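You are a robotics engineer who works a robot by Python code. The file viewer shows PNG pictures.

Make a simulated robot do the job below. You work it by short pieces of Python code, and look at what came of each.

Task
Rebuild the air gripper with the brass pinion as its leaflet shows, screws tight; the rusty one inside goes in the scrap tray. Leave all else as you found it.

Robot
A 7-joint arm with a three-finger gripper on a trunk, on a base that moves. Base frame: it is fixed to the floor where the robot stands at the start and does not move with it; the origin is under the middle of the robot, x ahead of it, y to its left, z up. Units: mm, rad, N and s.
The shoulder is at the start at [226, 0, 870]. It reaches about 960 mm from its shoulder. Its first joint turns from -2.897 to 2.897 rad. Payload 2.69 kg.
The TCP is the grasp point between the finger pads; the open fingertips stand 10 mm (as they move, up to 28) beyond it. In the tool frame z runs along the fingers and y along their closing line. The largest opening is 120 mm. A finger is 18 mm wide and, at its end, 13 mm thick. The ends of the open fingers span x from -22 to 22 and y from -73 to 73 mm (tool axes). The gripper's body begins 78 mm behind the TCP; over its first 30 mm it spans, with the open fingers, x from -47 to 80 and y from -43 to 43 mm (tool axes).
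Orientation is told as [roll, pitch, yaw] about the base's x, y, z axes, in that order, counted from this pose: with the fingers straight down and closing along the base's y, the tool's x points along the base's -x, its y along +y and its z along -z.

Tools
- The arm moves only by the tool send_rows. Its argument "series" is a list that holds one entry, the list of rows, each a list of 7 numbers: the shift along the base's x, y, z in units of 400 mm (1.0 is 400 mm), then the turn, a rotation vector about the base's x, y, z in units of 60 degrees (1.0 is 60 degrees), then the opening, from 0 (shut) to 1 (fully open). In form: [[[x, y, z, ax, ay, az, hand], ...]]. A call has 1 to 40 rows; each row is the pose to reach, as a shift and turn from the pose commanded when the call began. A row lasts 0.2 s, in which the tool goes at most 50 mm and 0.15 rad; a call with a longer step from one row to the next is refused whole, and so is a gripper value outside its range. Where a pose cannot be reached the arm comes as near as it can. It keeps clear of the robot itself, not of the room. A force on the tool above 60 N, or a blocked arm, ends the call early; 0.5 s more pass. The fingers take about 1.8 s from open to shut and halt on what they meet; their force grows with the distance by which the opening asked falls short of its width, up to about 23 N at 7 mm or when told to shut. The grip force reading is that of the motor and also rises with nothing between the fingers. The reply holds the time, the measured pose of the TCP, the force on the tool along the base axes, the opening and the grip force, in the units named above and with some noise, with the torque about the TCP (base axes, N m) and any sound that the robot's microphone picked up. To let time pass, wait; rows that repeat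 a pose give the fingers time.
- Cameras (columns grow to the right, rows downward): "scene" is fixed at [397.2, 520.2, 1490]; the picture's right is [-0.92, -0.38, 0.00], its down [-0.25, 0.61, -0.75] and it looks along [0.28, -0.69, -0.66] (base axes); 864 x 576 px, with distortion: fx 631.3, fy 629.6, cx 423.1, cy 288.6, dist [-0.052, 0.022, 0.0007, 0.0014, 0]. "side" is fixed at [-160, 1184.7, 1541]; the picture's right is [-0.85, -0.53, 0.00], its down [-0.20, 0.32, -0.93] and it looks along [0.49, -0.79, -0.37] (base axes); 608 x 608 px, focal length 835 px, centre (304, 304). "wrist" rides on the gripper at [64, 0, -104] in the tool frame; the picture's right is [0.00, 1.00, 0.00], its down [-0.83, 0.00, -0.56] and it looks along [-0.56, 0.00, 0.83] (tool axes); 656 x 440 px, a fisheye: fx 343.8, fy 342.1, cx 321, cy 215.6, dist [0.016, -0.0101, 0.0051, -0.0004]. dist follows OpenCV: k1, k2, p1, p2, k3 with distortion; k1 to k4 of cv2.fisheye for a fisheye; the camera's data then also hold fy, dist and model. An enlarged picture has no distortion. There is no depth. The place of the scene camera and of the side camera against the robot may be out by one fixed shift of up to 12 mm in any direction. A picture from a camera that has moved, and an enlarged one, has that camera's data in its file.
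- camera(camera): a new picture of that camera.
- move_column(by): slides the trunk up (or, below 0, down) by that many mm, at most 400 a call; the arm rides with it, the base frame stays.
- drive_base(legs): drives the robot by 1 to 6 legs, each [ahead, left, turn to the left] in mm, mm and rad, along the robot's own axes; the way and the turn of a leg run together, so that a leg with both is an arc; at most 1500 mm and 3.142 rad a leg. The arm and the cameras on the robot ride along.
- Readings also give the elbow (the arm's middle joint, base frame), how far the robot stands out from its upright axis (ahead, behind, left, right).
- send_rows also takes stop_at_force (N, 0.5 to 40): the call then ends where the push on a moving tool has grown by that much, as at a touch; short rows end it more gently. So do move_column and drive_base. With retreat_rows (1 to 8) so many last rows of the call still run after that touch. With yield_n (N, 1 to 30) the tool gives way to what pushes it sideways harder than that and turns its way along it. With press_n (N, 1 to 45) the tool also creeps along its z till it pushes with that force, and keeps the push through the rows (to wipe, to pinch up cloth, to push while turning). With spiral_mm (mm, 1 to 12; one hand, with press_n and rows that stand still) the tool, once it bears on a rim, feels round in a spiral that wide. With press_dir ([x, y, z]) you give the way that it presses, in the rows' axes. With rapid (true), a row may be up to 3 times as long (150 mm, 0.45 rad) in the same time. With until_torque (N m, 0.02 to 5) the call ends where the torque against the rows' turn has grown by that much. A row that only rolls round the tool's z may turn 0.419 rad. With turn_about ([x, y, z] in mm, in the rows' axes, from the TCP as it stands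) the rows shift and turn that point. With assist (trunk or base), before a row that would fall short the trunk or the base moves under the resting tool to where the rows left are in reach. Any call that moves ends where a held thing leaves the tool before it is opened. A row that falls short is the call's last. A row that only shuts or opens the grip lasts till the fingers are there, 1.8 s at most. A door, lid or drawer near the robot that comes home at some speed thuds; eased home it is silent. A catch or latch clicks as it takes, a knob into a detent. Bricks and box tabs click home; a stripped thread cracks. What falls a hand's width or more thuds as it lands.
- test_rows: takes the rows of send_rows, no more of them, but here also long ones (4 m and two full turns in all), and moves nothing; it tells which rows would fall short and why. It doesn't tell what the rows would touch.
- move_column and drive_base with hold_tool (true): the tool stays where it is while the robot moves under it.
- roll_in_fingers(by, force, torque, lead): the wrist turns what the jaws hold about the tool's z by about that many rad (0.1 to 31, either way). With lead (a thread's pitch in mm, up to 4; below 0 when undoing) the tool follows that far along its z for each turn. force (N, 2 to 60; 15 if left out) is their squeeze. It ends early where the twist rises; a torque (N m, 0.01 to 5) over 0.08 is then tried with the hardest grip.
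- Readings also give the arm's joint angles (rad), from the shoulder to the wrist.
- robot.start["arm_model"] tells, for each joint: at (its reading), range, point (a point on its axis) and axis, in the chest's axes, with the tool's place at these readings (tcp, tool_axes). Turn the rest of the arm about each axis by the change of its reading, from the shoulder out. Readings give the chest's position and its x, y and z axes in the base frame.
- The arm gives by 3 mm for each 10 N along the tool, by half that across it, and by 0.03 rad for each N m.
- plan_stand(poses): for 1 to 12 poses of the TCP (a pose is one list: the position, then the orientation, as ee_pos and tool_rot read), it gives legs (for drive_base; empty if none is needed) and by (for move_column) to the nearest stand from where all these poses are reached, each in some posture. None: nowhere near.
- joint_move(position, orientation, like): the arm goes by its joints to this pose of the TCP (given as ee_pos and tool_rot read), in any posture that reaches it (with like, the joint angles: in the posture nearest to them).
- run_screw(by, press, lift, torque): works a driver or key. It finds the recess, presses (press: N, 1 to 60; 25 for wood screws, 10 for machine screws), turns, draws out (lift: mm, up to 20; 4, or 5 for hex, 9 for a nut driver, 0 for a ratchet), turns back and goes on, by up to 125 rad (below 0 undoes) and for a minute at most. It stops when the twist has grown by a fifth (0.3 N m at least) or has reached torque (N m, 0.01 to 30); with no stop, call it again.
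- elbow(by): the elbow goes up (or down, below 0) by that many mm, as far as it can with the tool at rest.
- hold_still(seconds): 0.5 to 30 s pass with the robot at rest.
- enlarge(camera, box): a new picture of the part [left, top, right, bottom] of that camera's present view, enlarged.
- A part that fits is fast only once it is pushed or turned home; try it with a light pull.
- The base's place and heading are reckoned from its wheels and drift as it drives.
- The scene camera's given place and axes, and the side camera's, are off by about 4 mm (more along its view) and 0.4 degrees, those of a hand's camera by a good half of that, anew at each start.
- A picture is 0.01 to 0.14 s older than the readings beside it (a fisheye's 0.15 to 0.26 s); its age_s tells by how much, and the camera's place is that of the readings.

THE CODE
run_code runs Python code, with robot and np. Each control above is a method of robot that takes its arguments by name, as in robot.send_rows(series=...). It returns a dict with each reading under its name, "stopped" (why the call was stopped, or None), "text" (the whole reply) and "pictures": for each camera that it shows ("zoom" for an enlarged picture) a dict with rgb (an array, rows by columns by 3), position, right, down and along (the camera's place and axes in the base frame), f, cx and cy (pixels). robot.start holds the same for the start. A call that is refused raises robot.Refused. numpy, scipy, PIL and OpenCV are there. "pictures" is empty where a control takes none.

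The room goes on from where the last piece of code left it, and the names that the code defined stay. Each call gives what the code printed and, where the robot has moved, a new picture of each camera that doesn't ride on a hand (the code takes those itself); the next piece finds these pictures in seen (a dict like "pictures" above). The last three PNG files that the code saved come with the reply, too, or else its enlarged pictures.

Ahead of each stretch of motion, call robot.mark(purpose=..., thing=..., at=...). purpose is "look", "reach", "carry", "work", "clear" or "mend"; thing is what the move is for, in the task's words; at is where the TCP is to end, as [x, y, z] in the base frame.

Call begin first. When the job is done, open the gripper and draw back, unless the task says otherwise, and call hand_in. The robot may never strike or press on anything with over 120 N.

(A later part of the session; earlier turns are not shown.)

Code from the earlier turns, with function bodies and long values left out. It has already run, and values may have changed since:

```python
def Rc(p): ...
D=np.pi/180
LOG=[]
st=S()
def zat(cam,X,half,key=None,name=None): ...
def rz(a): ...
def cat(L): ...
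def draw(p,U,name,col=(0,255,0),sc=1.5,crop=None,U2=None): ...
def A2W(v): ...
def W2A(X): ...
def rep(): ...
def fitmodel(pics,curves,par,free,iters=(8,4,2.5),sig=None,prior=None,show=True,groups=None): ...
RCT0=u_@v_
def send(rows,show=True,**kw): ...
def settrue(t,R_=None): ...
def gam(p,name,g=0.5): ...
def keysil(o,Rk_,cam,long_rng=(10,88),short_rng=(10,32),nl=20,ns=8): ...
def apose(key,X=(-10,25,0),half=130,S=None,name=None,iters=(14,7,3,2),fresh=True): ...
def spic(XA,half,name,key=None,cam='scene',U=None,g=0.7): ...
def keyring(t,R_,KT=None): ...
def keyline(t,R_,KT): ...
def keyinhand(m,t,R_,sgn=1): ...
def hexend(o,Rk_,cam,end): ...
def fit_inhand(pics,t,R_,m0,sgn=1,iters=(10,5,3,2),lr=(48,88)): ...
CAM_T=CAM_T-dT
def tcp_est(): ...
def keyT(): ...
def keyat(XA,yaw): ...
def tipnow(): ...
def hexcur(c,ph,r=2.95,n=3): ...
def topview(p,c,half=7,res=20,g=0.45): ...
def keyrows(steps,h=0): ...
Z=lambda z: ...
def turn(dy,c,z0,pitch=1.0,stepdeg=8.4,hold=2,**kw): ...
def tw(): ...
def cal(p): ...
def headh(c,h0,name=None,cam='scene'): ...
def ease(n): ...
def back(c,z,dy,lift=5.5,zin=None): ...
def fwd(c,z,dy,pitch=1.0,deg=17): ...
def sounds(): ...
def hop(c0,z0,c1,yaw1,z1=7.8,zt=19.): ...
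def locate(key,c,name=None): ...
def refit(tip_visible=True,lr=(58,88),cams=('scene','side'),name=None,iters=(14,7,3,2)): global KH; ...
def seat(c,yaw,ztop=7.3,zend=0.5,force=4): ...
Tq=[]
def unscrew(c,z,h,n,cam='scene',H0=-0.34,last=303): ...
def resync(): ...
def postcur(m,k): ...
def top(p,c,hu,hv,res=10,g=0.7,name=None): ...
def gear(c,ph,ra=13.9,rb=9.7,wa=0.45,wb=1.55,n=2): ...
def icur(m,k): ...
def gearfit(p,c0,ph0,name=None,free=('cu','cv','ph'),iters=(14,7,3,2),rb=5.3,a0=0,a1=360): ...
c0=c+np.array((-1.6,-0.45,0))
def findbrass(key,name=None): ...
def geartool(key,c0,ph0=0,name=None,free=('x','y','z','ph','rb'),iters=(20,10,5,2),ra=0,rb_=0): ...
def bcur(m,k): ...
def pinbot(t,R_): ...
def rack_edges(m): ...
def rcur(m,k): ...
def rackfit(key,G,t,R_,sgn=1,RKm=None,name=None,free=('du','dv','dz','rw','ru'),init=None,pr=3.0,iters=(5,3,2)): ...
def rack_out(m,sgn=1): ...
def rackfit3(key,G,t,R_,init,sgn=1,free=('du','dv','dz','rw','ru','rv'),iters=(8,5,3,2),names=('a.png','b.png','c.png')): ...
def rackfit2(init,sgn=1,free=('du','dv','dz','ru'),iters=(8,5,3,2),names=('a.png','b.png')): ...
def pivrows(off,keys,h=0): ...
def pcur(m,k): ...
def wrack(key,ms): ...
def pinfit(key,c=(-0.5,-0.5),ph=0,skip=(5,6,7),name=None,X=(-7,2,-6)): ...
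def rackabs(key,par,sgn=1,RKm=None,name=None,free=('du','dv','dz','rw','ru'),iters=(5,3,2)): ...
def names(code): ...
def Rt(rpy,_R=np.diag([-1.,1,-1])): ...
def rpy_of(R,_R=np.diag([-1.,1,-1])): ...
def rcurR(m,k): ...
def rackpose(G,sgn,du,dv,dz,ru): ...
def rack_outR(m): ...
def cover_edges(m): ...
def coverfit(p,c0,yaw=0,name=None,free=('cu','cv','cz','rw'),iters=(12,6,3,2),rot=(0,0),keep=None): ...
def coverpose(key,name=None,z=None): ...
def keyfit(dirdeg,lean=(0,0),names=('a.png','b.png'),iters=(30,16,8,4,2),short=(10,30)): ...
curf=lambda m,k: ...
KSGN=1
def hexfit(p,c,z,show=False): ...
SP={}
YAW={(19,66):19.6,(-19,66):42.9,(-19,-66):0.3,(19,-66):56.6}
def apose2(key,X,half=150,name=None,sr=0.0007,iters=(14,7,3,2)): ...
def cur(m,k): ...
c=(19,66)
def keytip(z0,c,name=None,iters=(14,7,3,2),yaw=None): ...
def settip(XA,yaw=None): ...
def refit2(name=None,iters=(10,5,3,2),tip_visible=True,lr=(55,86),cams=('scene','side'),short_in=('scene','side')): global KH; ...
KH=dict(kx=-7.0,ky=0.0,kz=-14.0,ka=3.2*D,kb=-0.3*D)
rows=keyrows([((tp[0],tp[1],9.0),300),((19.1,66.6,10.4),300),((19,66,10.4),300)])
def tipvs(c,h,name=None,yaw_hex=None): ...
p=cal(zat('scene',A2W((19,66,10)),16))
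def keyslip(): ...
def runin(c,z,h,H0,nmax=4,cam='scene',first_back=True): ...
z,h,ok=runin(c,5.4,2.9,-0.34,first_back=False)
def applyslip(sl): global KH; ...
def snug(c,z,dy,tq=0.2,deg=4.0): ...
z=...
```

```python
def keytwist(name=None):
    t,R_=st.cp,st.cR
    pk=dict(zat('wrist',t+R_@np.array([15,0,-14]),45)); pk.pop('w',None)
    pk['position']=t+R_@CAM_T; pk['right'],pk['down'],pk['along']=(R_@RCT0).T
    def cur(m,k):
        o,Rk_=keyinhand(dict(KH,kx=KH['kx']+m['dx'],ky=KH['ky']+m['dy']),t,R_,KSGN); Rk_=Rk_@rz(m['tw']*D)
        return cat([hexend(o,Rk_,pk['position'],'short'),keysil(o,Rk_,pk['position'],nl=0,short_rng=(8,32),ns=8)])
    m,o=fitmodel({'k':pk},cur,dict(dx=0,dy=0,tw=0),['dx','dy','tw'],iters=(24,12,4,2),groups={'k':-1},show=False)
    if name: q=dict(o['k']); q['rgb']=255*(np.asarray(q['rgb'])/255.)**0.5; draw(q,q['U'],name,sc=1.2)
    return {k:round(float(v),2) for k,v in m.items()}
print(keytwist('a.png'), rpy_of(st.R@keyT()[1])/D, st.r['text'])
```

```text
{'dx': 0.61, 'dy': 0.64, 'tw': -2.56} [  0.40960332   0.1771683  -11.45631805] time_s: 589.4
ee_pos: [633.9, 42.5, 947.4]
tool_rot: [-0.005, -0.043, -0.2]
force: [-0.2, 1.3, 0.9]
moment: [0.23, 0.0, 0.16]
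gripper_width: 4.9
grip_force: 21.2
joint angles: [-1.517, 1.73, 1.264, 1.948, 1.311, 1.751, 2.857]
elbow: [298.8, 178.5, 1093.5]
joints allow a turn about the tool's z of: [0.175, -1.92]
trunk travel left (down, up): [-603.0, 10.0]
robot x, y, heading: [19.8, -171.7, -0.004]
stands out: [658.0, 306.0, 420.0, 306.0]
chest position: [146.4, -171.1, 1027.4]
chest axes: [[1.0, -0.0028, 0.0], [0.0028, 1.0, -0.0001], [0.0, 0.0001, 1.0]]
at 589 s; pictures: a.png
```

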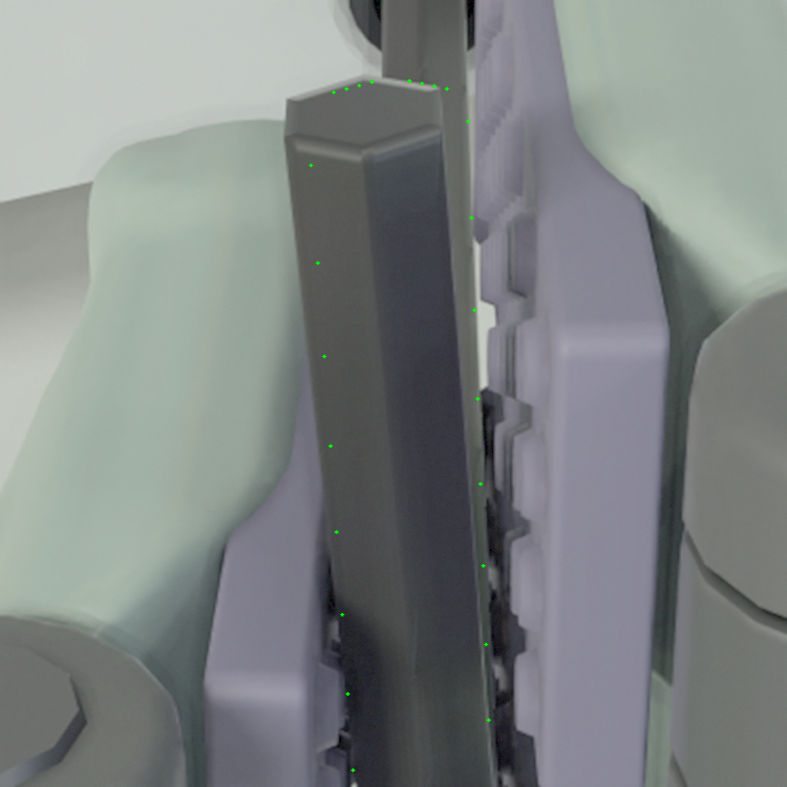

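```python
def liftback(c,z,y1,unw,zup):
    y0=st.yaw; P=lambda zz:np.r_[c[:2],zz]; dy=y1-y0-unw; n=int(np.ceil(abs(dy)/24+0.9))
    steps=[(P(z),y0+unw*0.6),(P(z+0.5),y0+unw),(P((z+zup)/2),y0+unw),(P(zup),y0+unw),(P(zup),y0+unw)]+[(P(zup),y0+unw+dy*s_) for s_ in ease(n)]+[(P(zup),y1)]*3
    send(keyrows(steps),show=False,rapid=True); st.yaw=y1; tw()
liftback(c,z,115.8,7,7.4)
sl=keyslip(); print('slip',sl); applyslip(sl); print(keyT()[0], tipnow())
cp_,cR_=st.cp.copy(),st.cR.copy()
t,R_=apose2('s1d',(-12,42,0),150,'b.png',sr=0.001); settrue(t,st.R.copy())
refit2('a.png',short_in=())
tipvs(c,-0.25,'c.png')
```

```text
yaw 115.8 F_A [0.2 0.1 0.1] M at tip [-0.02  0.03  0.02] w 4.9 q7 0.646 
slip 0.31
[-2.63443409  0.73231381 79.1818568 ] [18.86375744 66.33412634  7.39136724]
s1d n 159 / 216 med px 0.28 corr [-4.6800e-02  1.0712e+00  7.9240e-01  1.0000e-04 -1.0000e-04 -3.0000e-03]
TRUE [20.85 61.56 87.25] [ -0.45  -2.42 115.95]
w n 22 / 22 med px 0.2 corr 
scene n 28 / 28 med px 0.16 corr 
side n 32 / 32 med px 0.37 corr 
{'kx': -6.42, 'ky': -0.285, 'kz': -13.327, 'ka': 0.045, 'kb': -0.011, 'hx': -0.005, 'hy': 0.155, 'hz': -0.09}
   angle 2.61 -0.64 tip [-2.19  0.76 79.57] moved [0.44 0.03 0.39] tipA [18.75 66.74  7.74]
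   head seen at -0.02 0.24 tip then [18.78 66.49  7.74]
at 592 s; pictures: scene, side, b.png, a.png, c.png
```

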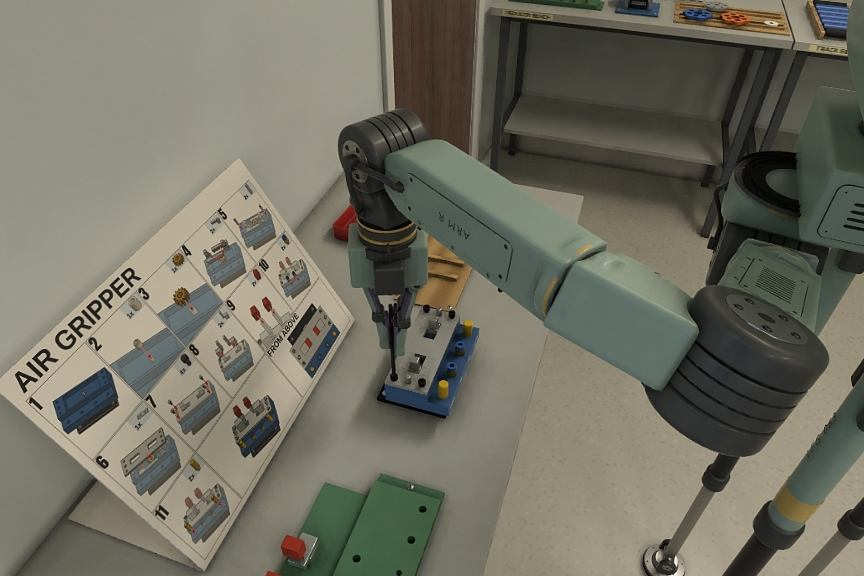

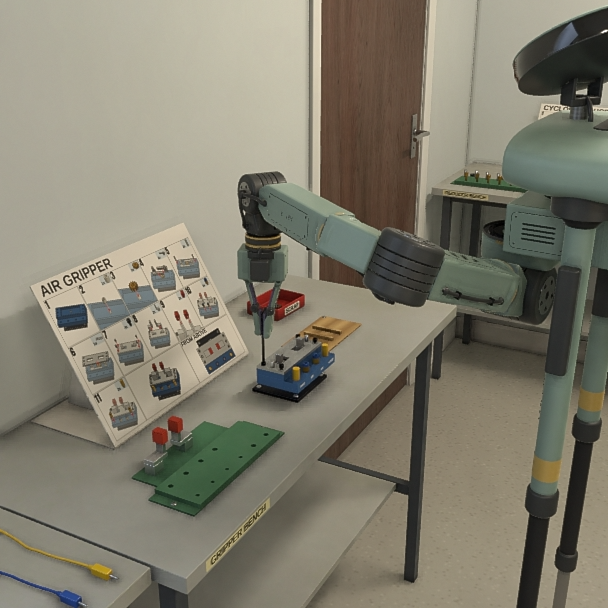

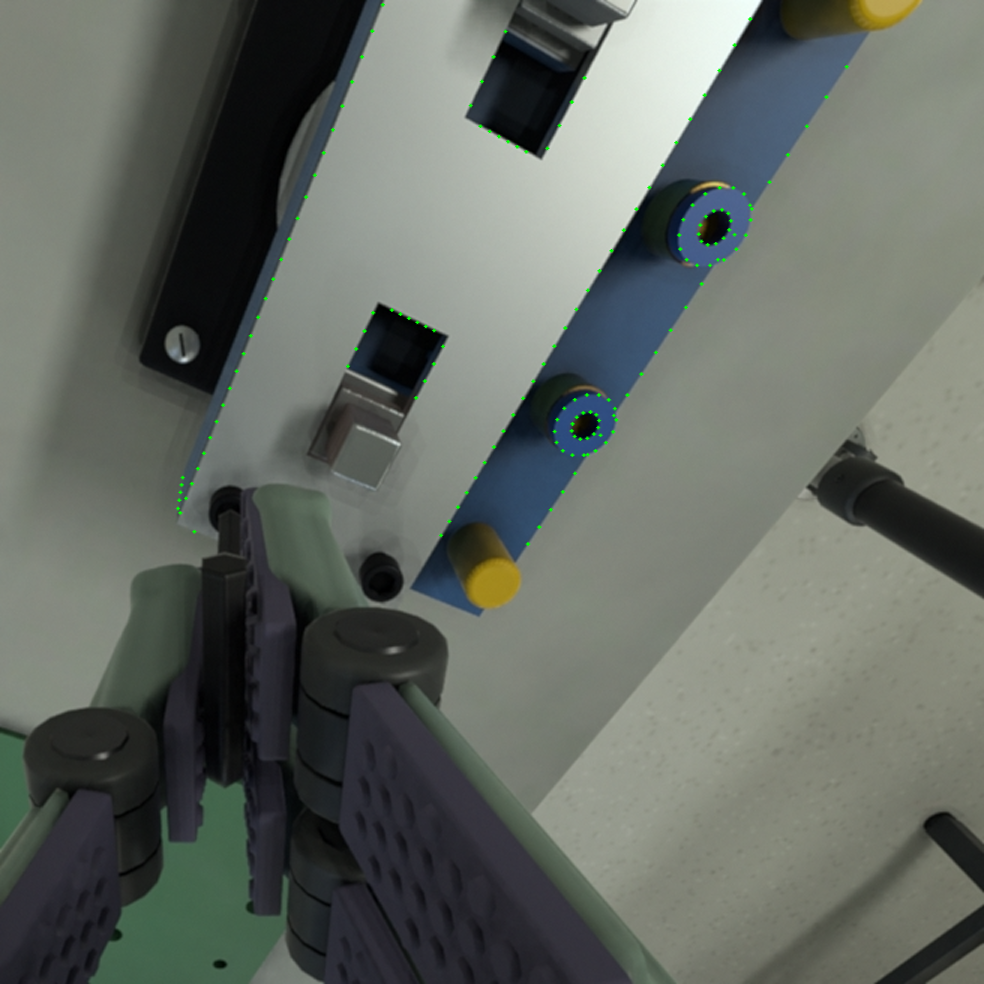

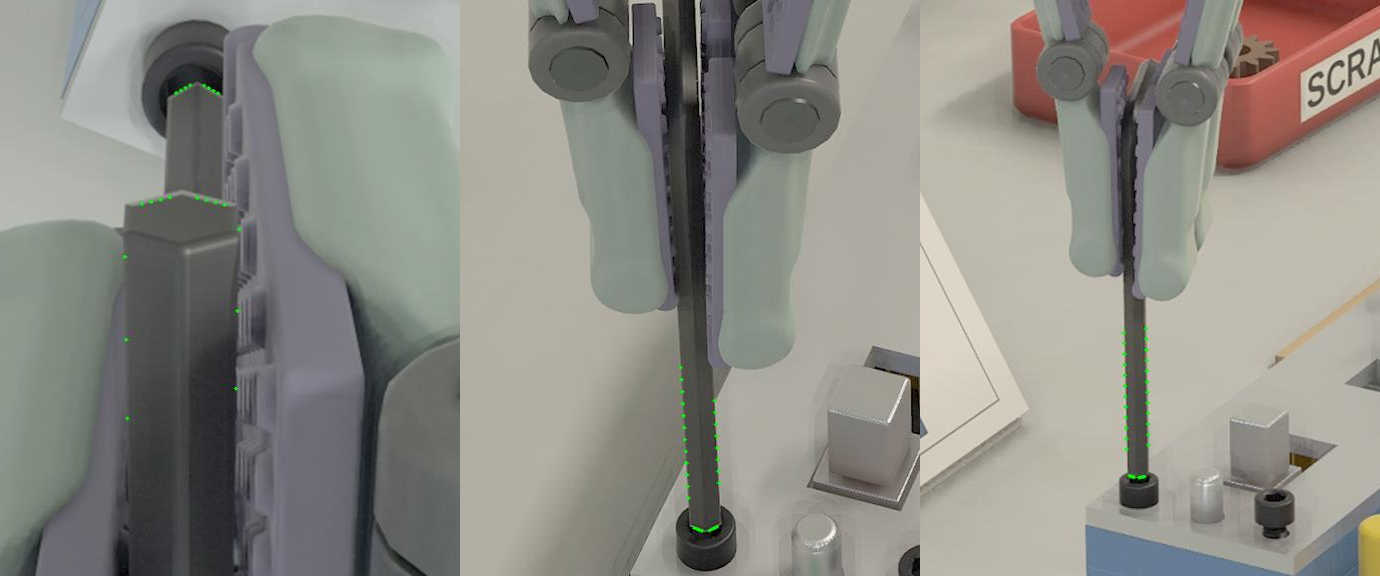

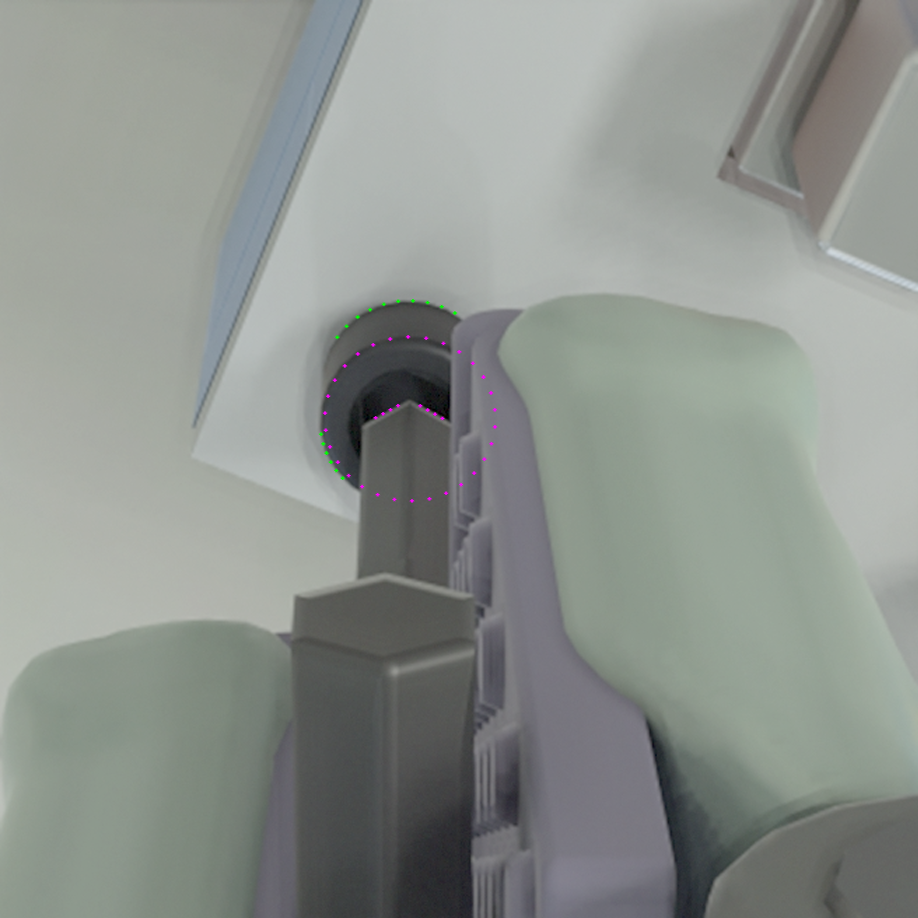

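```python
import inspect
print(st.yaw, tipnow().round(2))
c=np.array([18.8,66.5])
robot.mark(purpose='work',thing='cover screw 1',at=[float(x) for x in keyat(np.r_[c,2.2],115.8)[0]])
settip((18.77,66.6,7.74),115.8)
seat(c,115.8,ztop=7.0,zend=0.5,force=3)
print(tipnow().round(2)); rep()
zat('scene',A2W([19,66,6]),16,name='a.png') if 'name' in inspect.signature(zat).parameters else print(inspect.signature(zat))
```

```text
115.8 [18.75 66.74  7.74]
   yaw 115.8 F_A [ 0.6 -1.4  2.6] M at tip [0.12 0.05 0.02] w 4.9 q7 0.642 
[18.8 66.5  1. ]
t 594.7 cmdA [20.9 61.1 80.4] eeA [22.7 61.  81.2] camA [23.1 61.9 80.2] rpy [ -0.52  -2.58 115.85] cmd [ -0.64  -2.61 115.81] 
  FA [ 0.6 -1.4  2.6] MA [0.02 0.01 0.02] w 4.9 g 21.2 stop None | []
at 595 s; pictures: scene, side, a.png
```

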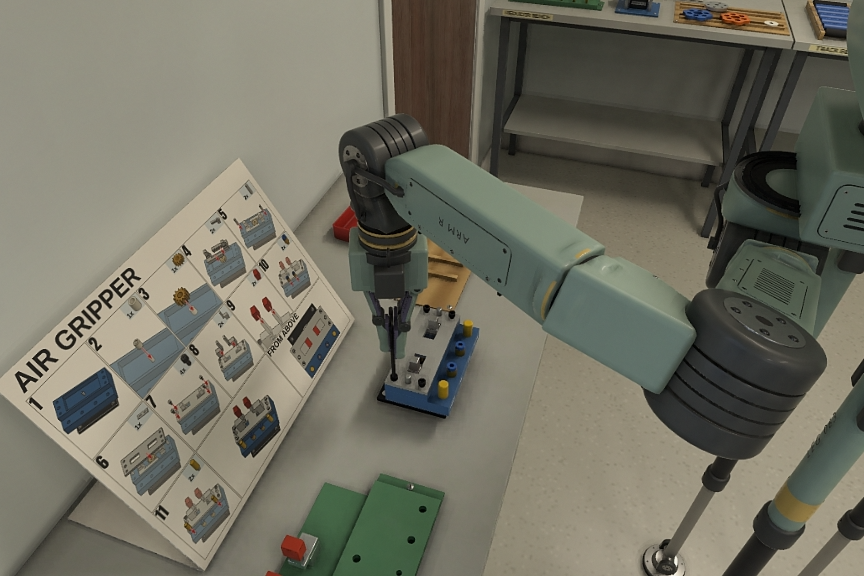

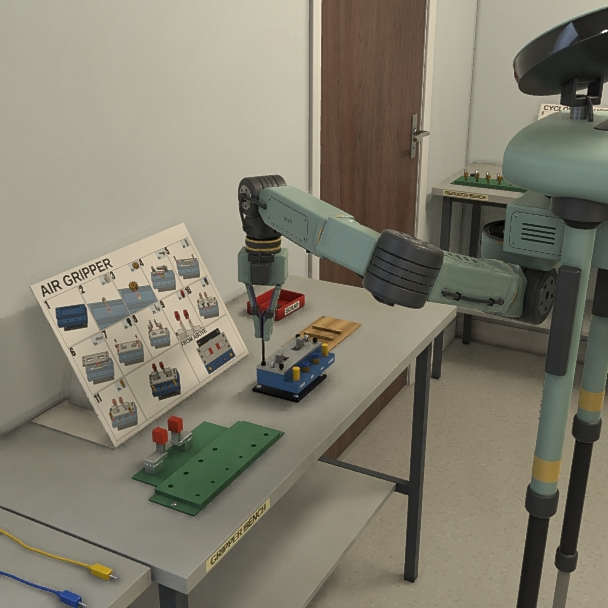

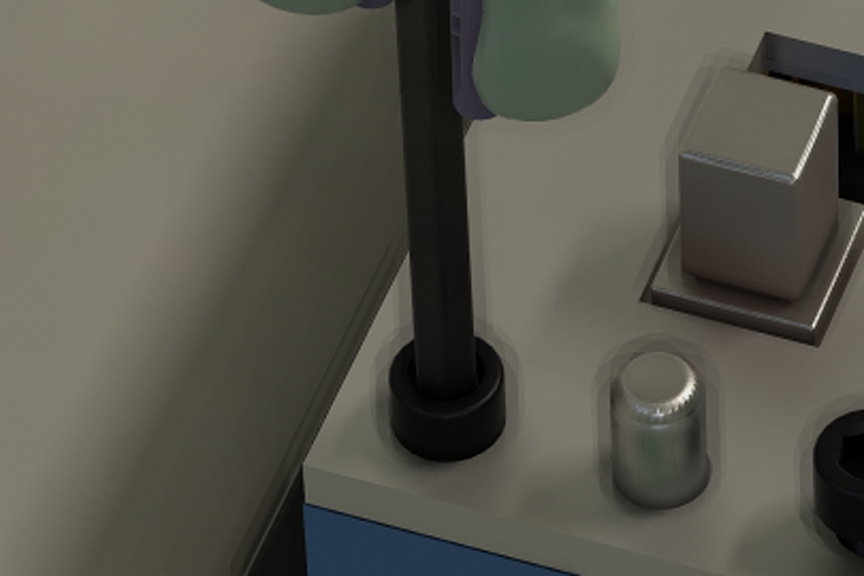

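```python
print(keytwist())
z=snug(c,1.7,-100,tq=0.3,deg=3.0)
print(st.yaw,z, st.M, st.r['text'][-300:])
print(keytwist('a.png'))
```

```text
{'dx': -0.03, 'dy': 0.03, 'tw': -0.02}
   yaw 95.0 F_A [-0.3  0.   0. ] M at tip [-0.05  0.12  0.16] w 5.3 q7 0.99 stopped in row 8: the torque grew by the amount asked; the commanded pose is now the measured one
    ['stopped in row 8: the torque grew by the amount asked; the commanded pose is now the measured one']
94.96413824430782 1.6421226062341883 [-0.06  0.14  0.16] , 8.0]
robot x, y, heading: [19.9, -171.7, -0.004]
stands out: [669.0, 306.0, 412.0, 306.0]
chest position: [146.5, -171.2, 1027.8]
chest axes: [[1.0, -0.0029, 0.0], [0.0029, 1.0, 0.0], [0.0, 0.0, 1.0]]
stopped in row 8: the torque grew by the amount asked; the commanded pose is now the measured one
{'dx': 0.31, 'dy': 0.07, 'tw': 0.3}
at 598 s; pictures: scene, side, a.png
```

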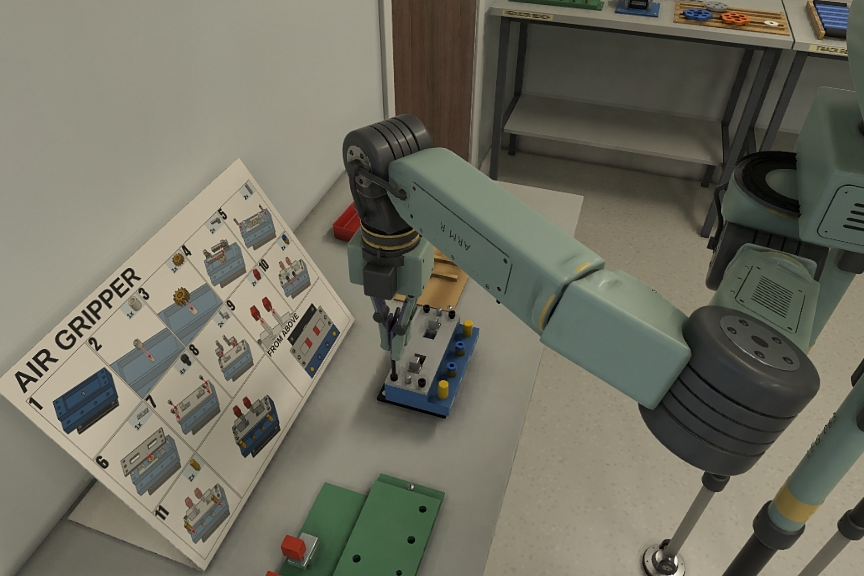

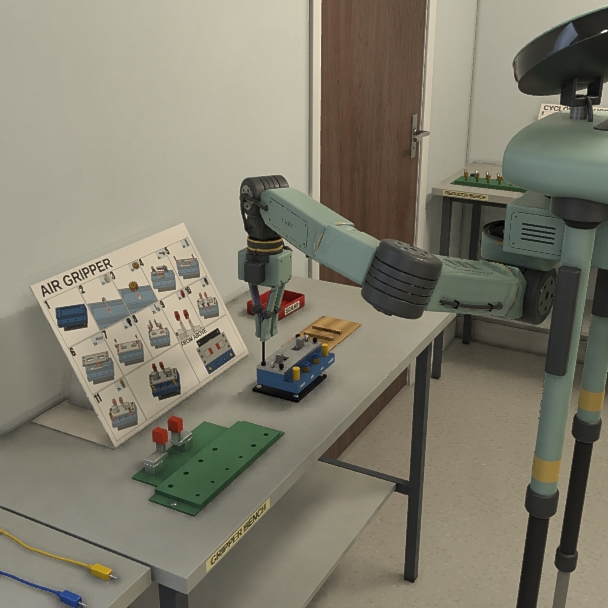

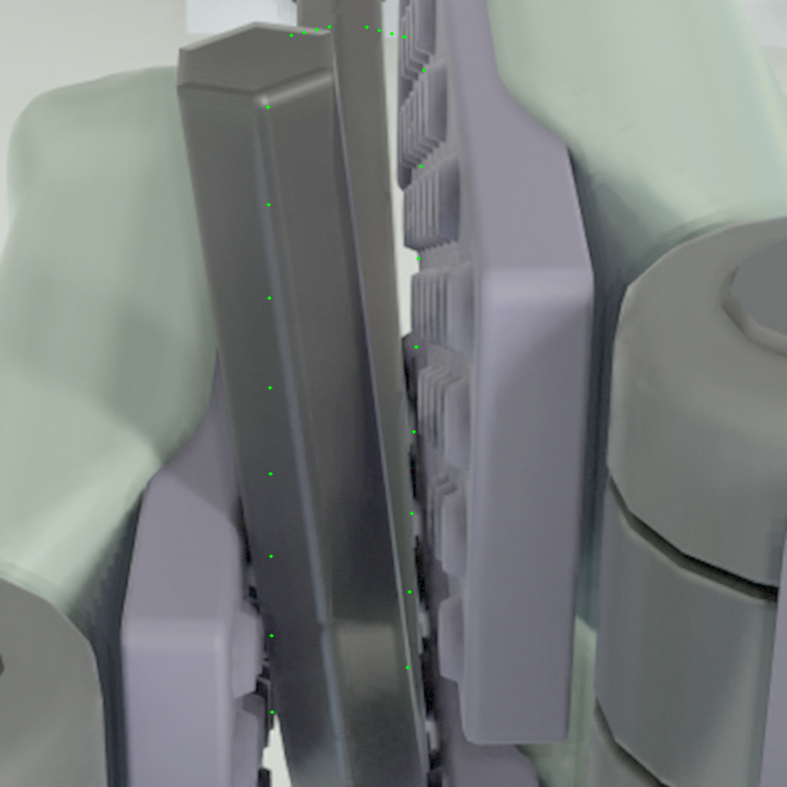

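```python
import types
for i,l in enumerate(LOG[:78]):
    if i>=20: print(i,l.get('time_s'),l.get('moment'),l.get('gripper_width'),round(l['tool_rot'][2]/D),(l.get('stopped') or '')[:90], [x[:260] for x in l['text'].split('\n') if not x.startswith(('time_s','ee_pos','tool_rot','force:','moment','gripper_width','grip_force','joint angles','elbow','trunk travel','robot x','stands out','chest','mean force','joints allow','stopped'))])
print(Tq)
```

```text
20 34.6 [-0.07, 0.1, 0.01] 35.5 94  []
21 35.4 [0.01, -0.03, 0.03] 29.4 93  []
22 36.6 [0.0, 0.01, -0.02] 19.9 93  []
23 38.2 [0.02, -0.01, 0.04] 19.9 93  []
24 40.9 [0.0, -0.01, 0.01] 19.9 93  []
25 44.5 [0.02, -0.01, 0.01] 19.9 93  []
26 45.3 [0.0, 0.0, 0.0] 38.5 93  []
27 49.6 [-0.01, -0.01, -0.03] 39.9 114  []
28 51.1 [0.02, -0.02, -0.01] 16.8 115  []
29 53.9 [0.02, 0.01, 0.01] 14.8 115 stopped in row 11: the force on the tool changed by as much as was asked; the commanded po []
30 55.0 [0.03, 0.05, -0.01] 0.0 115  []
31 56.3 [0.03, -0.06, 0.0] 12.7 115  []
32 58.0 [-0.01, -0.03, 0.03] 12.1 115 stopped in row 6: the force on the tool changed by as much as was asked; the commanded pos []
33 59.8 [0.02, -0.04, -0.02] 15.5 115  []
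34 62.2 [-0.02, -0.01, -0.02] 15.5 115 stopped in row 9: the force on the tool changed by as much as was asked; the commanded pos []
35 63.0 [0.01, 0.03, 0.01] 15.5 115  []
36 64.4 [-0.02, 0.04, 0.06] 6.4 115  []
37 66.3 [-0.02, -0.03, 0.0] 6.4 115  []
38 71.2 [0.03, 0.04, 0.0] 6.4 -114  []
39 72.8 [0.01, 0.0, -0.01] 6.4 -121  []
40 73.7 [0.01, 0.0, 0.01] 6.4 -121  []
41 76.3 [0.0, -0.02, 0.02] 6.4 -109 stopped in row 10: the force on the tool changed by as much as was asked; the commanded po []
42 78.2 [-0.02, 0.01, 0.0] 31.0 -108  []
43 79.4 [0.0, 0.01, -0.02] 37.9 -108  []
44 81.4 [-0.02, -0.03, 0.05] 37.9 -108  []
45 83.4 [-0.03, -0.01, 0.0] 37.9 -108  []
46 85.4 [0.02, 0.01, 0.04] 37.9 -108  []
47 91.0 [0.0, 0.03, 0.0] 26.1 -136  []
48 93.1 [0.01, 0.01, 0.01] 16.0 -135  []
49 94.4 [0.0, 0.0, -0.01] 13.2 -136  []
50 95.6 [0.01, -0.01, 0.0] 5.2 -135  []
51 101.1 [0.01, -0.01, 0.0] 5.2 94  []
52 102.4 [-0.03, 0.0, -0.02] 5.2 94  []
53 156.3 [0.02, -0.02, -0.04] 5.2 51  ['turned: -2.985']
54 158.2 [-0.02, -0.02, -0.01] 5.2 34  []
55 161.2 [-0.04, -0.04, 0.02] 5.2 49 stopped in row 12: the force on the tool changed by as much as was asked; the commanded po []
56 163.4 [0.04, -0.03, 0.0] 5.2 109  []
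57 165.4 [-0.06, -0.07, -0.02] 5.2 169  []
58 167.5 [-0.1, 0.03, -0.01] 5.2 -131  []
59 169.6 [0.03, -0.05, -0.03] 5.2 -71  []
60 174.5 [-0.01, 0.0, 0.03] 5.2 -14  []
61 178.8 [-0.01, -0.06, -0.01] 5.2 -71  []
62 183.7 [0.02, -0.04, 0.01] 5.2 -14  []
63 188.1 [-0.02, 0.03, -0.02] 5.2 -71  []
64 192.9 [-0.02, -0.03, 0.0] 5.2 -13  []
65 197.2 [-0.01, 0.03, -0.01] 5.2 -71  []
66 202.1 [-0.01, -0.04, 0.01] 5.2 -14  []
67 206.4 [-0.04, -0.02, 0.0] 5.2 -71  []
68 211.1 [0.0, -0.01, 0.05] 5.2 4  []
69 214.2 [0.05, -0.05, 0.01] 5.2 4 stopped in row 11: the force on the tool changed by as much as was asked; the commanded po []
70 214.8 [0.08, 0.03, 0.0] 5.2 7  []
71 215.6 [0.04, -0.07, -0.04] 5.2 10  []
72 216.5 [0.04, -0.06, 0.0] 5.2 13  []
73 217.2 [0.03, -0.03, -0.01] 5.2 15  []
74 218.0 [0.06, 0.03, -0.03] 5.2 19  []
75 218.8 [0.05, 0.02, 0.01] 5.2 22  []
76 219.6 [0.03, -0.04, -0.03] 5.2 25  []
77 220.2 [0.0, -0.06, -0.05] 5.2 27  []
[np.float64(-0.0), np.float64(0.04), np.float64(-0.0), np.float64(0.01), np.float64(0.03), np.float64(-0.01), np.float64(0.03), np.float64(0.05), np.float64(-0.0), np.float64(0.01), np.float64(0.01), np.float64(-0.01)]
at 598 s; pictures: none, as the robot has not moved
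```

```python
def hop2(c0,z0,c1,yaw1,z1,zt=24.,unw=9.):
    y0=st.yaw; c0=np.array(c0[:2],float); c1=np.array(c1[:2],float); ya=y0+unw; dy=yaw1-ya
    n=max(int(np.ceil(abs(dy)/23+0.9)),int(np.linalg.norm(c1-c0)/18)+3)
    steps=[(np.r_[c0,z0],y0+unw*0.6),(np.r_[c0,z0+0.7],ya),(np.r_[c0,z0+4],ya),(np.r_[c0,z0+9],ya),(np.r_[c0,zt-4],ya)]
    for s_ in ease(n):
        f=np.clip((s_-0.02)/0.85,0,1); f=f*f*(3-2*f); steps.append((np.r_[c0+(c1-c0)*f,zt],ya+dy*s_))
    steps+=[(np.r_[c1,zt+(z1-zt)*s_],yaw1) for s_ in (.3,.6,.85,1,1,1,1)]
    rows=keyrows(steps); return rows
print(SP,YAW)
c0=np.array([18.8,66.5]); c=np.array(SP[(-19,-66)][:2],float); print(c)
rows=hop2(c0,1.7,c,240.3,12.0)
print(len(rows)); print(robot.test_rows(series=[rows])['text'])
```

```text
{(19, 66): {'position': array([ 398.60803999,  516.10656164, 1493.86897594]), 'right': array([-0.92488727, -0.38014205, -0.00360929]), 'down': array([-0.24999709,  0.61522607, -0.74763096]), 'along': array([ 0.28644491, -0.69057055, -0.66408065]), 'f': 9596.3, 'cx': 890.1, 'cy': -939.0, 'age_s': 0.075, 'rgb': array([[[120, 116, 103],
        [121, 118, 104],
        [122, 119, 104],
        ...,
        [126, 122, 110],
        [127, 124, 111],
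        [126, 123, 110]],

       [[120, 116, 102],
        [122, 118, 103],
        [121, 118, 103],
        ...,
        [126, 123, 110],
        [127, 124, 111],
        [126, 123, 110]],

       [[122, 118, 104],
        [122, 118, 104],
        [121, 118, 103],
        ...,
        [127, 124, 111],
        [126, 123, 110],
        [127, 123, 110]],

       ...,

       [[ 53,  53,  49],
        [ 53,  54,  50],
        [ 53,  54,  49],
        ...,
        [ 35,  32,  30],
        [ 36,  33,  31],
        [ 37,  35,  33]],

       [[ 54,  54,  50],
        [ 53,  54,  50],
        [ 53,  54,  50],
        ...,
        [ 35,  33,  29],
        [ 36,  34,  31],
        [ 36,  33,  32]],

       [[ 55,  53,  50],
        [ 54,  54,  50],
        [ 54,  55,  50],
        ...,
        [ 34,  32,  29],
        [ 36,  33,  31],
        [ 37,  34,  32]]], shape=(576, 864, 3), dtype=uint8), 'tp': array([540.1, 261.9, 883.3]), 'tR': array([[-0.03450912,  0.99938386,  0.00640515],
       [ 0.99134588,  0.0350424 , -0.12651238],
       [-0.12665888,  0.00198389, -0.99194435]])}, (-19, 66): {'position': array([ 398.60803999,  516.10656164, 1493.86897594]), 'right': array([-0.92488727, -0.38014205, -0.00360929]), 'down': array([-0.24999709,  0.61522607, -0.74763096]), 'along': array([ 0.28644491, -0.69057055, -0.66408065]), 'f': 9596.3, 'cx': 463.9, 'cy': -1045.2, 'age_s': 0.075, 'rgb': array([[[65, 62, 54],
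        [66, 64, 55],
        [63, 62, 53],
        ...,
        [24, 35, 51],
        [23, 34, 50],
        [22, 33, 49]],

       [[65, 63, 54],
        [65, 63, 54],
        [62, 61, 52],
        ...,
        [23, 35, 50],
        [22, 34, 49],
        [24, 35, 51]],

       [[64, 62, 53],
        [64, 62, 53],
        [63, 61, 51],
        ...,
        [24, 36, 52],
        [23, 35, 50],
        [23, 35, 51]],

       ...,

       [[82, 77, 70],
        [81, 77, 69],
        [81, 77, 69],
        ...,
        [41, 59, 82],
        [44, 62, 85],
        [43, 62, 85]],

       [[80, 76, 69],
        [82, 78, 71],
        [81, 78, 70],
        ...,
        [41, 59, 82],
        [43, 61, 84],
        [43, 62, 84]],

       [[82, 78, 71],
        [81, 79, 71],
        [79, 77, 69],
        ...,
        [41, 59, 83],
        [42, 61, 83],
        [43, 61, 84]]], shape=(576, 864, 3), dtype=uint8), 'tp': array([540.1, 261.9, 883.3]), 'tR': array([[-0.03450912,  0.99938386,  0.00640515],
       [ 0.99134588,  0.0350424 , -0.12651238],
       [-0.12665888,  0.00198389, -0.99194435]])}, (-19, -66): {'position': array([ 398.60803999,  516.10656164, 1493.86897594]), 'right': array([-0.92488727, -0.38014205, -0.00360929]), 'down': array([-0.24999709,  0.61522607, -0.74763096]), 'along': array([ 0.28644491, -0.69057055, -0.66408065]), 'f': 9596.3, 'cx': 7.6, 'cy': -23.1, 'age_s': 0.075, 'rgb': array([[[136, 106,  64],
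        [135, 104,  62],
        [137, 106,  63],
        ...,
        [134, 129, 113],
        [133, 127, 111],
        [133, 127, 111]],

       [[135, 104,  63],
        [136, 105,  63],
        [136, 106,  64],
        ...,
        [134, 129, 113],
        [134, 128, 112],
        [134, 129, 112]],

       [[135, 106,  64],
        [135, 105,  64],
        [136, 106,  65],
        ...,
        [132, 128, 111],
        [133, 129, 112],
        [133, 128, 111]],

       ...,

       [[ 95,  92,  82],
        [ 95,  92,  82],
        [ 96,  93,  83],
        ...,
        [133, 128, 113],
        [135, 129, 114],
        [135, 130, 115]],

       [[ 97,  94,  84],
        [ 96,  94,  84],
        [ 95,  93,  82],
        ...,
        [133, 129, 113],
        [134, 129, 114],
        [135, 129, 114]],

       [[ 96,  94,  84],
        [ 97,  95,  85],
        [ 95,  93,  82],
        ...,
        [133, 129, 113],
        [134, 129, 114],
        [134, 128, 114]]], shape=(576, 864, 3), dtype=uint8), 'tp': array([540.1, 261.9, 883.3]), 'tR': array([[-0.03450912,  0.99938386,  0.00640515],
       [ 0.99134588,  0.0350424 , -0.12651238],
       [-0.12665888,  0.00198389, -0.99194435]])}, (19, -66): {'position': array([ 398.60803999,  516.10656164, 1493.86897594]), 'right': array([-0.92488727, -0.38014205, -0.00360929]), 'down': array([-0.24999709,  0.61522607, -0.74763096]), 'along': array([ 0.28644491, -0.69057055, -0.66408065]), 'f': 9596.3, 'cx': 387.7, 'cy': 68.4, 'age_s': 0.075, 'rgb': array([[[129, 123, 106],
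        [130, 125, 107],
        [129, 123, 106],
        ...,
        [125,  93,  54],
        [125,  94,  54],
        [124,  94,  53]],

       [[130, 124, 107],
        [129, 123, 106],
        [129, 123, 106],
        ...,
        [124,  92,  52],
        [124,  93,  52],
        [125,  95,  53]],

       [[127, 122, 105],
        [128, 123, 106],
        [129, 124, 107],
        ...,
        [123,  91,  51],
        [126,  94,  54],
        [125,  94,  53]],

       ...,

       [[119, 117, 102],
        [120, 117, 103],
        [120, 117, 103],
        ...,
        [ 99,  96,  87],
        [ 98,  95,  86],
        [ 97,  94,  85]],

       [[119, 118, 102],
        [121, 118, 103],
        [121, 118, 104],
        ...,
        [ 99,  97,  87],
        [ 97,  95,  85],
        [ 98,  95,  86]],

       [[120, 117, 102],
        [121, 117, 103],
        [120, 117, 103],
        ...,
        [ 99,  97,  87],
        [ 99,  96,  86],
        [ 97,  95,  85]]], shape=(576, 864, 3), dtype=uint8), 'tp': array([540.1, 261.9, 883.3]), 'tR': array([[-0.03450912,  0.99938386,  0.00640515],
       [ 0.99134588,  0.0350424 , -0.12651238],
       [-0.12665888,  0.00198389, -0.99194435]])}} {(19, 66): 19.6, (-19, 66): 42.9, (-19, -66): 0.3, (19, -66): 56.6}
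Traceback (most recent call last):
  File "code187", line 10, in <module>
    c0=np.array([18.8,66.5]); c=np.array(SP[(-19,-66)][:2],float); print(c)
                                         ~~~~~~~~~~~~~^^^^
KeyError: slice(None, 2, None)
at 598 s; pictures: none, as the robot has not moved
```

```python
c0=np.array([18.8,66.5]); c=np.array([-19.1,-65.8])
rows=hop2(c0,1.7,c,240.3,11.8)
tr=robot.test_rows(series=[rows]); print(len(rows),tr['text'][:400])
if 'short' not in tr['text'] or 'none' in tr['text'].lower() or 'no row' in tr['text'].lower():
    robot.mark(purpose='carry',thing='hex key to cover screw 2',at=[float(x) for x in keyat(np.r_[c,11.8],240.3)[0]])
    send(rows,show=False,rapid=True); st.yaw=240.3; tw()
    print(keytwist('a.png')); print(keyslip())
    tipvs(c,3.9,'b.png')
```

```text
22 every row is in reach
   yaw 240.3 F_A [-0.1 -0.  -0.1] M at tip [-0.   -0.02  0.01] w 5.3 q7 -1.857 
{'dx': 0.25, 'dy': 0.05, 'tw': -0.07}
0.24
   head seen at -0.13 0.89 tip then [-18.97 -66.69  11.8 ]
at 603 s; pictures: scene, side, a.png, b.png
```

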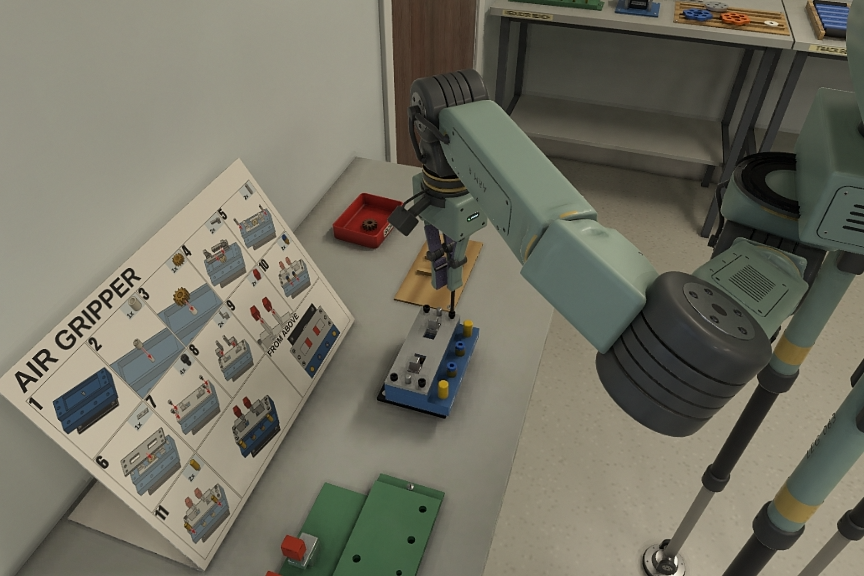

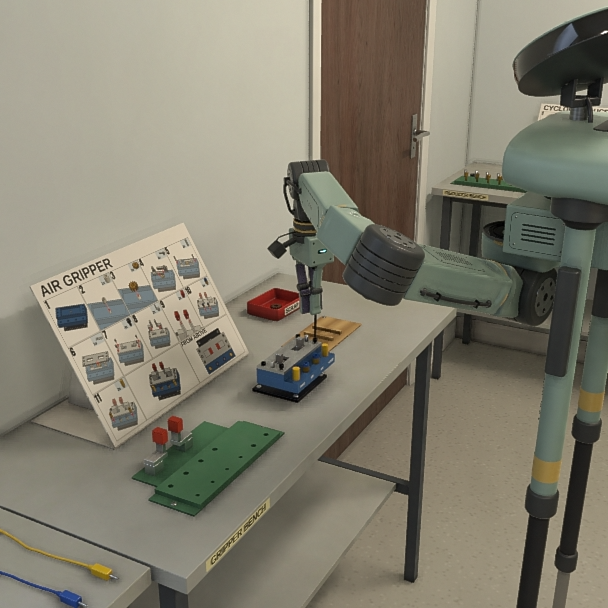

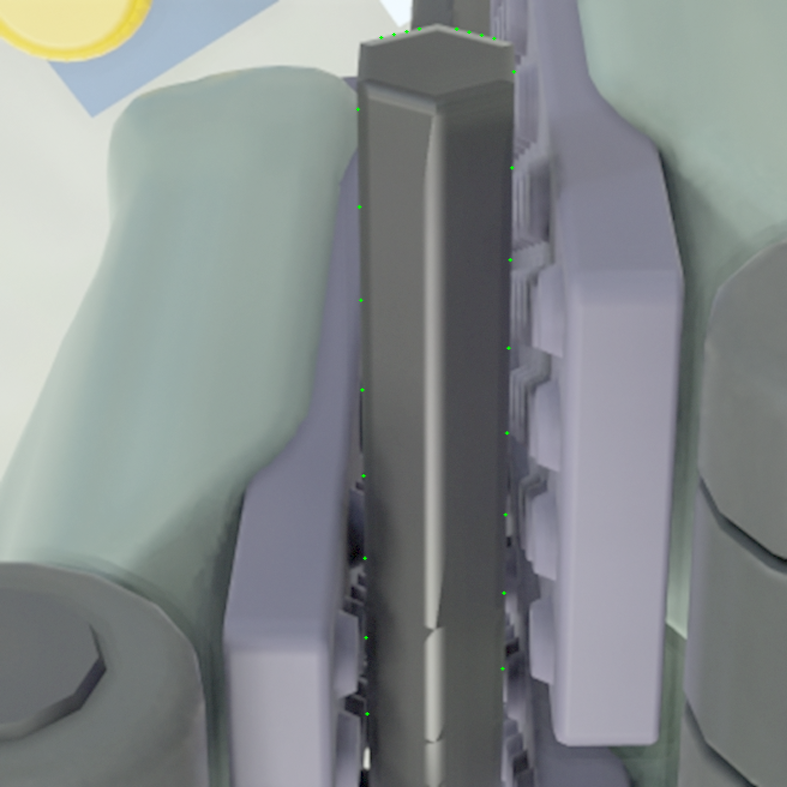

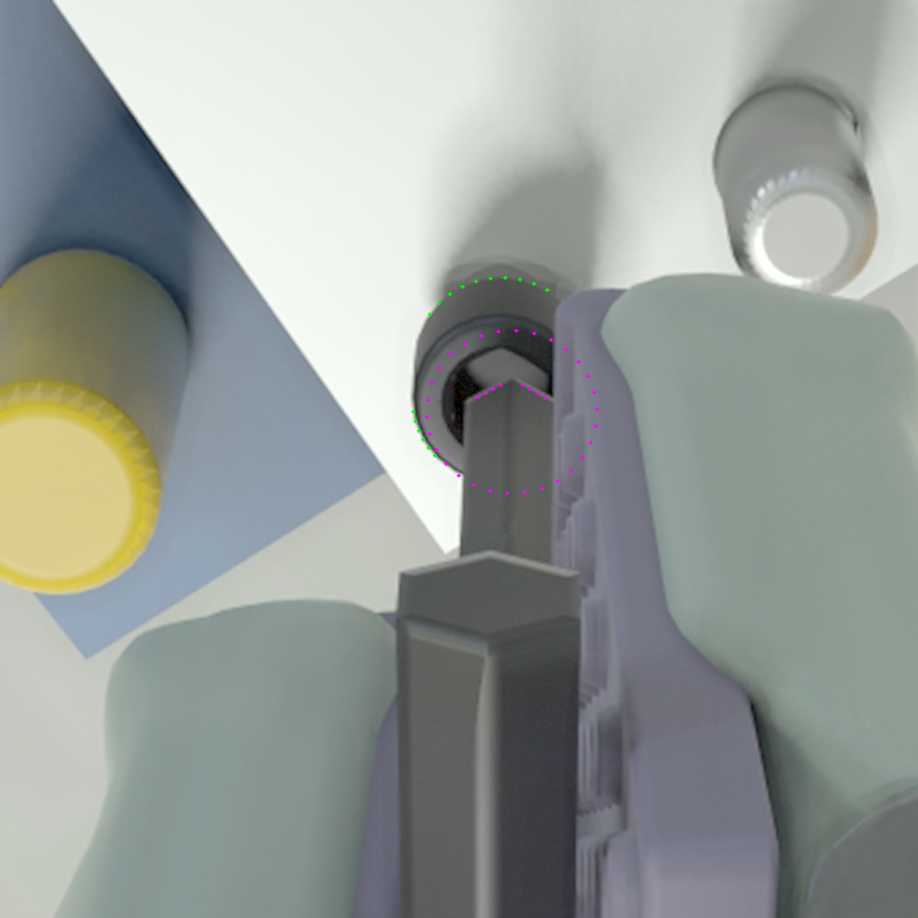

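```python
robot.mark(purpose='work',thing='cover screw 2',at=[float(x) for x in keyat(np.r_[c,5.8],240.3)[0]])
settip((-18.97,-66.62,11.8),240.3)
seat(c,240.3,ztop=11.0,zend=4.5,force=3)
print(tipnow().round(2)); rep()
zat('scene',A2W([-19,-66,9]),16,name='a.png'); tipvs(c,3.9,'b.png')
```

```text
yaw 240.3 F_A [ 0.1  0.8 -0.1] M at tip [-0.09  0.01  0.01] w 5.3 q7 -1.857 
[-19.1 -65.8   5. ]
t 604.8 cmdA [-15.8 -61.   84.4] eeA [-16.1 -59.9  85.5] camA [-15.  -59.7  83.5] rpy [  -0.23   -2.29 -119.69] cmd [  -0.64   -2.61 -119.69] 
  FA [ 0.1  0.8 -0.1] MA [-0.03  0.    0.01] w 5.3 g 21.6 stop None | []
   head seen at 0.68 0.86 tip then [-19.78 -66.66   5.  ]
at 605 s; pictures: scene, side, a.png, b.png
```

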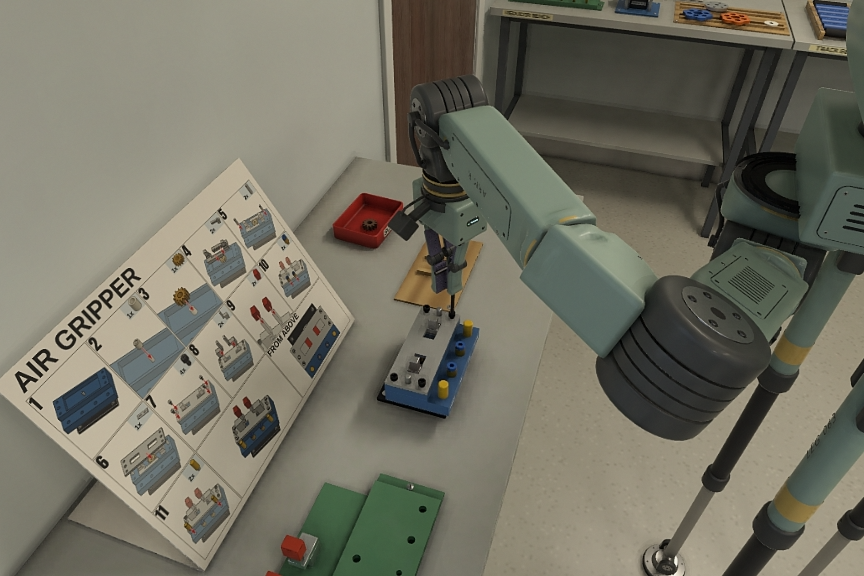

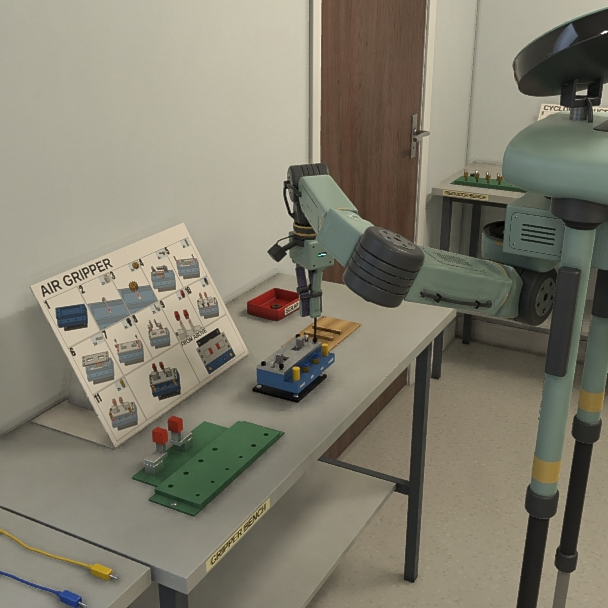

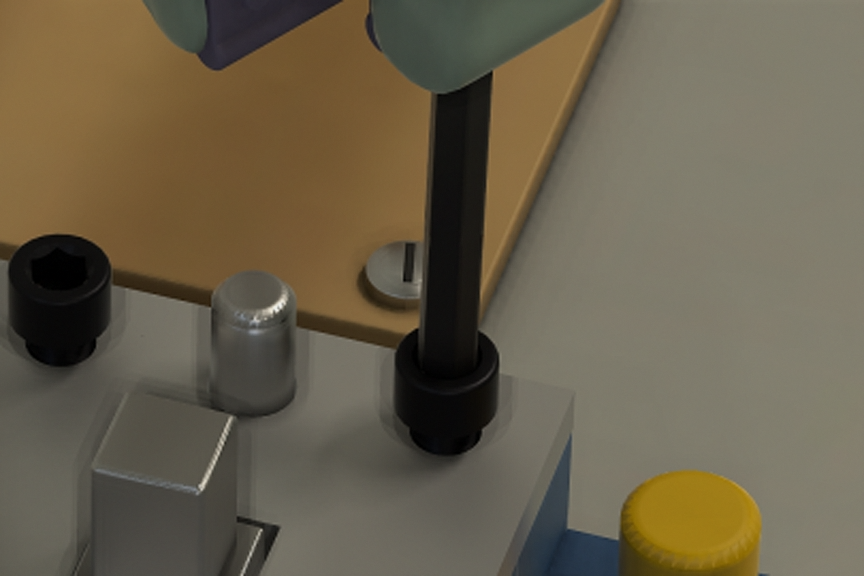

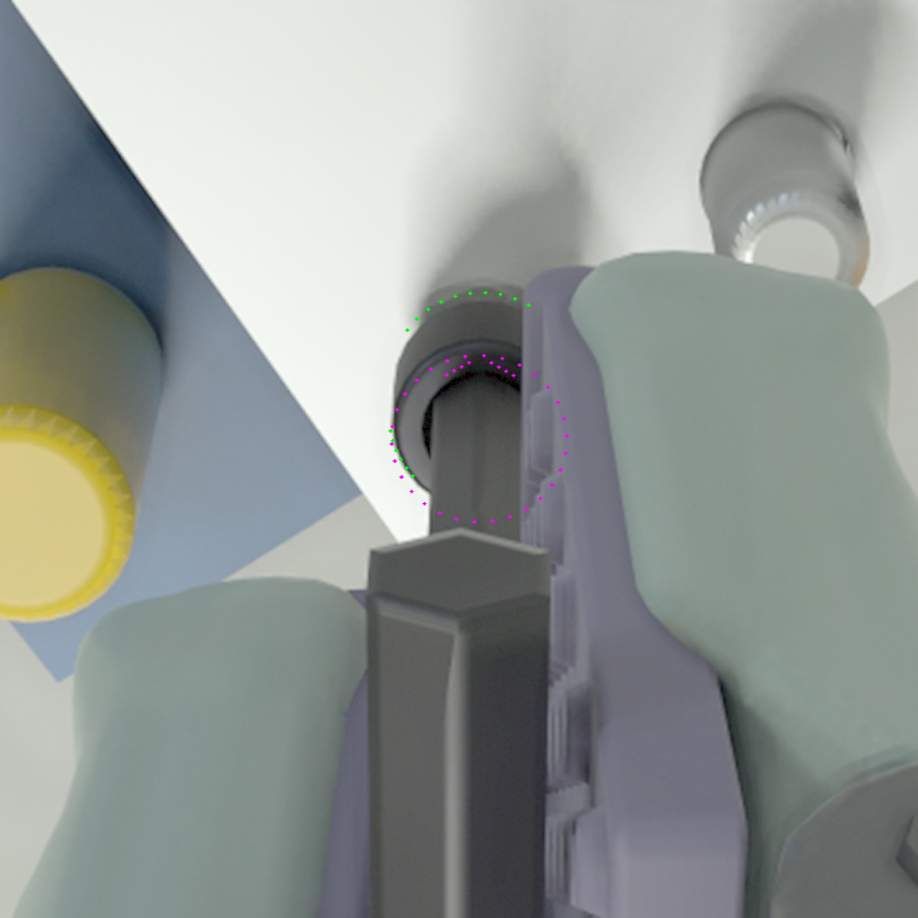

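```python
h,du=headh(c,3.79); print(h,du)
z=fwd(c,5.0,-(240.3+24)); print(sounds(), st.r['text'].split('joints allow')[1][:60])
h1,du=headh(c,h-0.72,'a.png'); print(h1,du,'sank',h-h1,'slip',keyslip(),'z',z)
```

```text
3.98 -0.11
   yaw -24.0 F_A [-0.1  0.   1.2] M at tip [-0.   -0.02  0.02] w 5.3 q7 2.669 
[]  a turn about the tool's z of: [0.349, -1.571]
trunk travel 
3.24 -0.1 sank 0.7399999999999998 slip 1.07 z 4.265833333333333
at 609 s; pictures: scene, side, a.png
```

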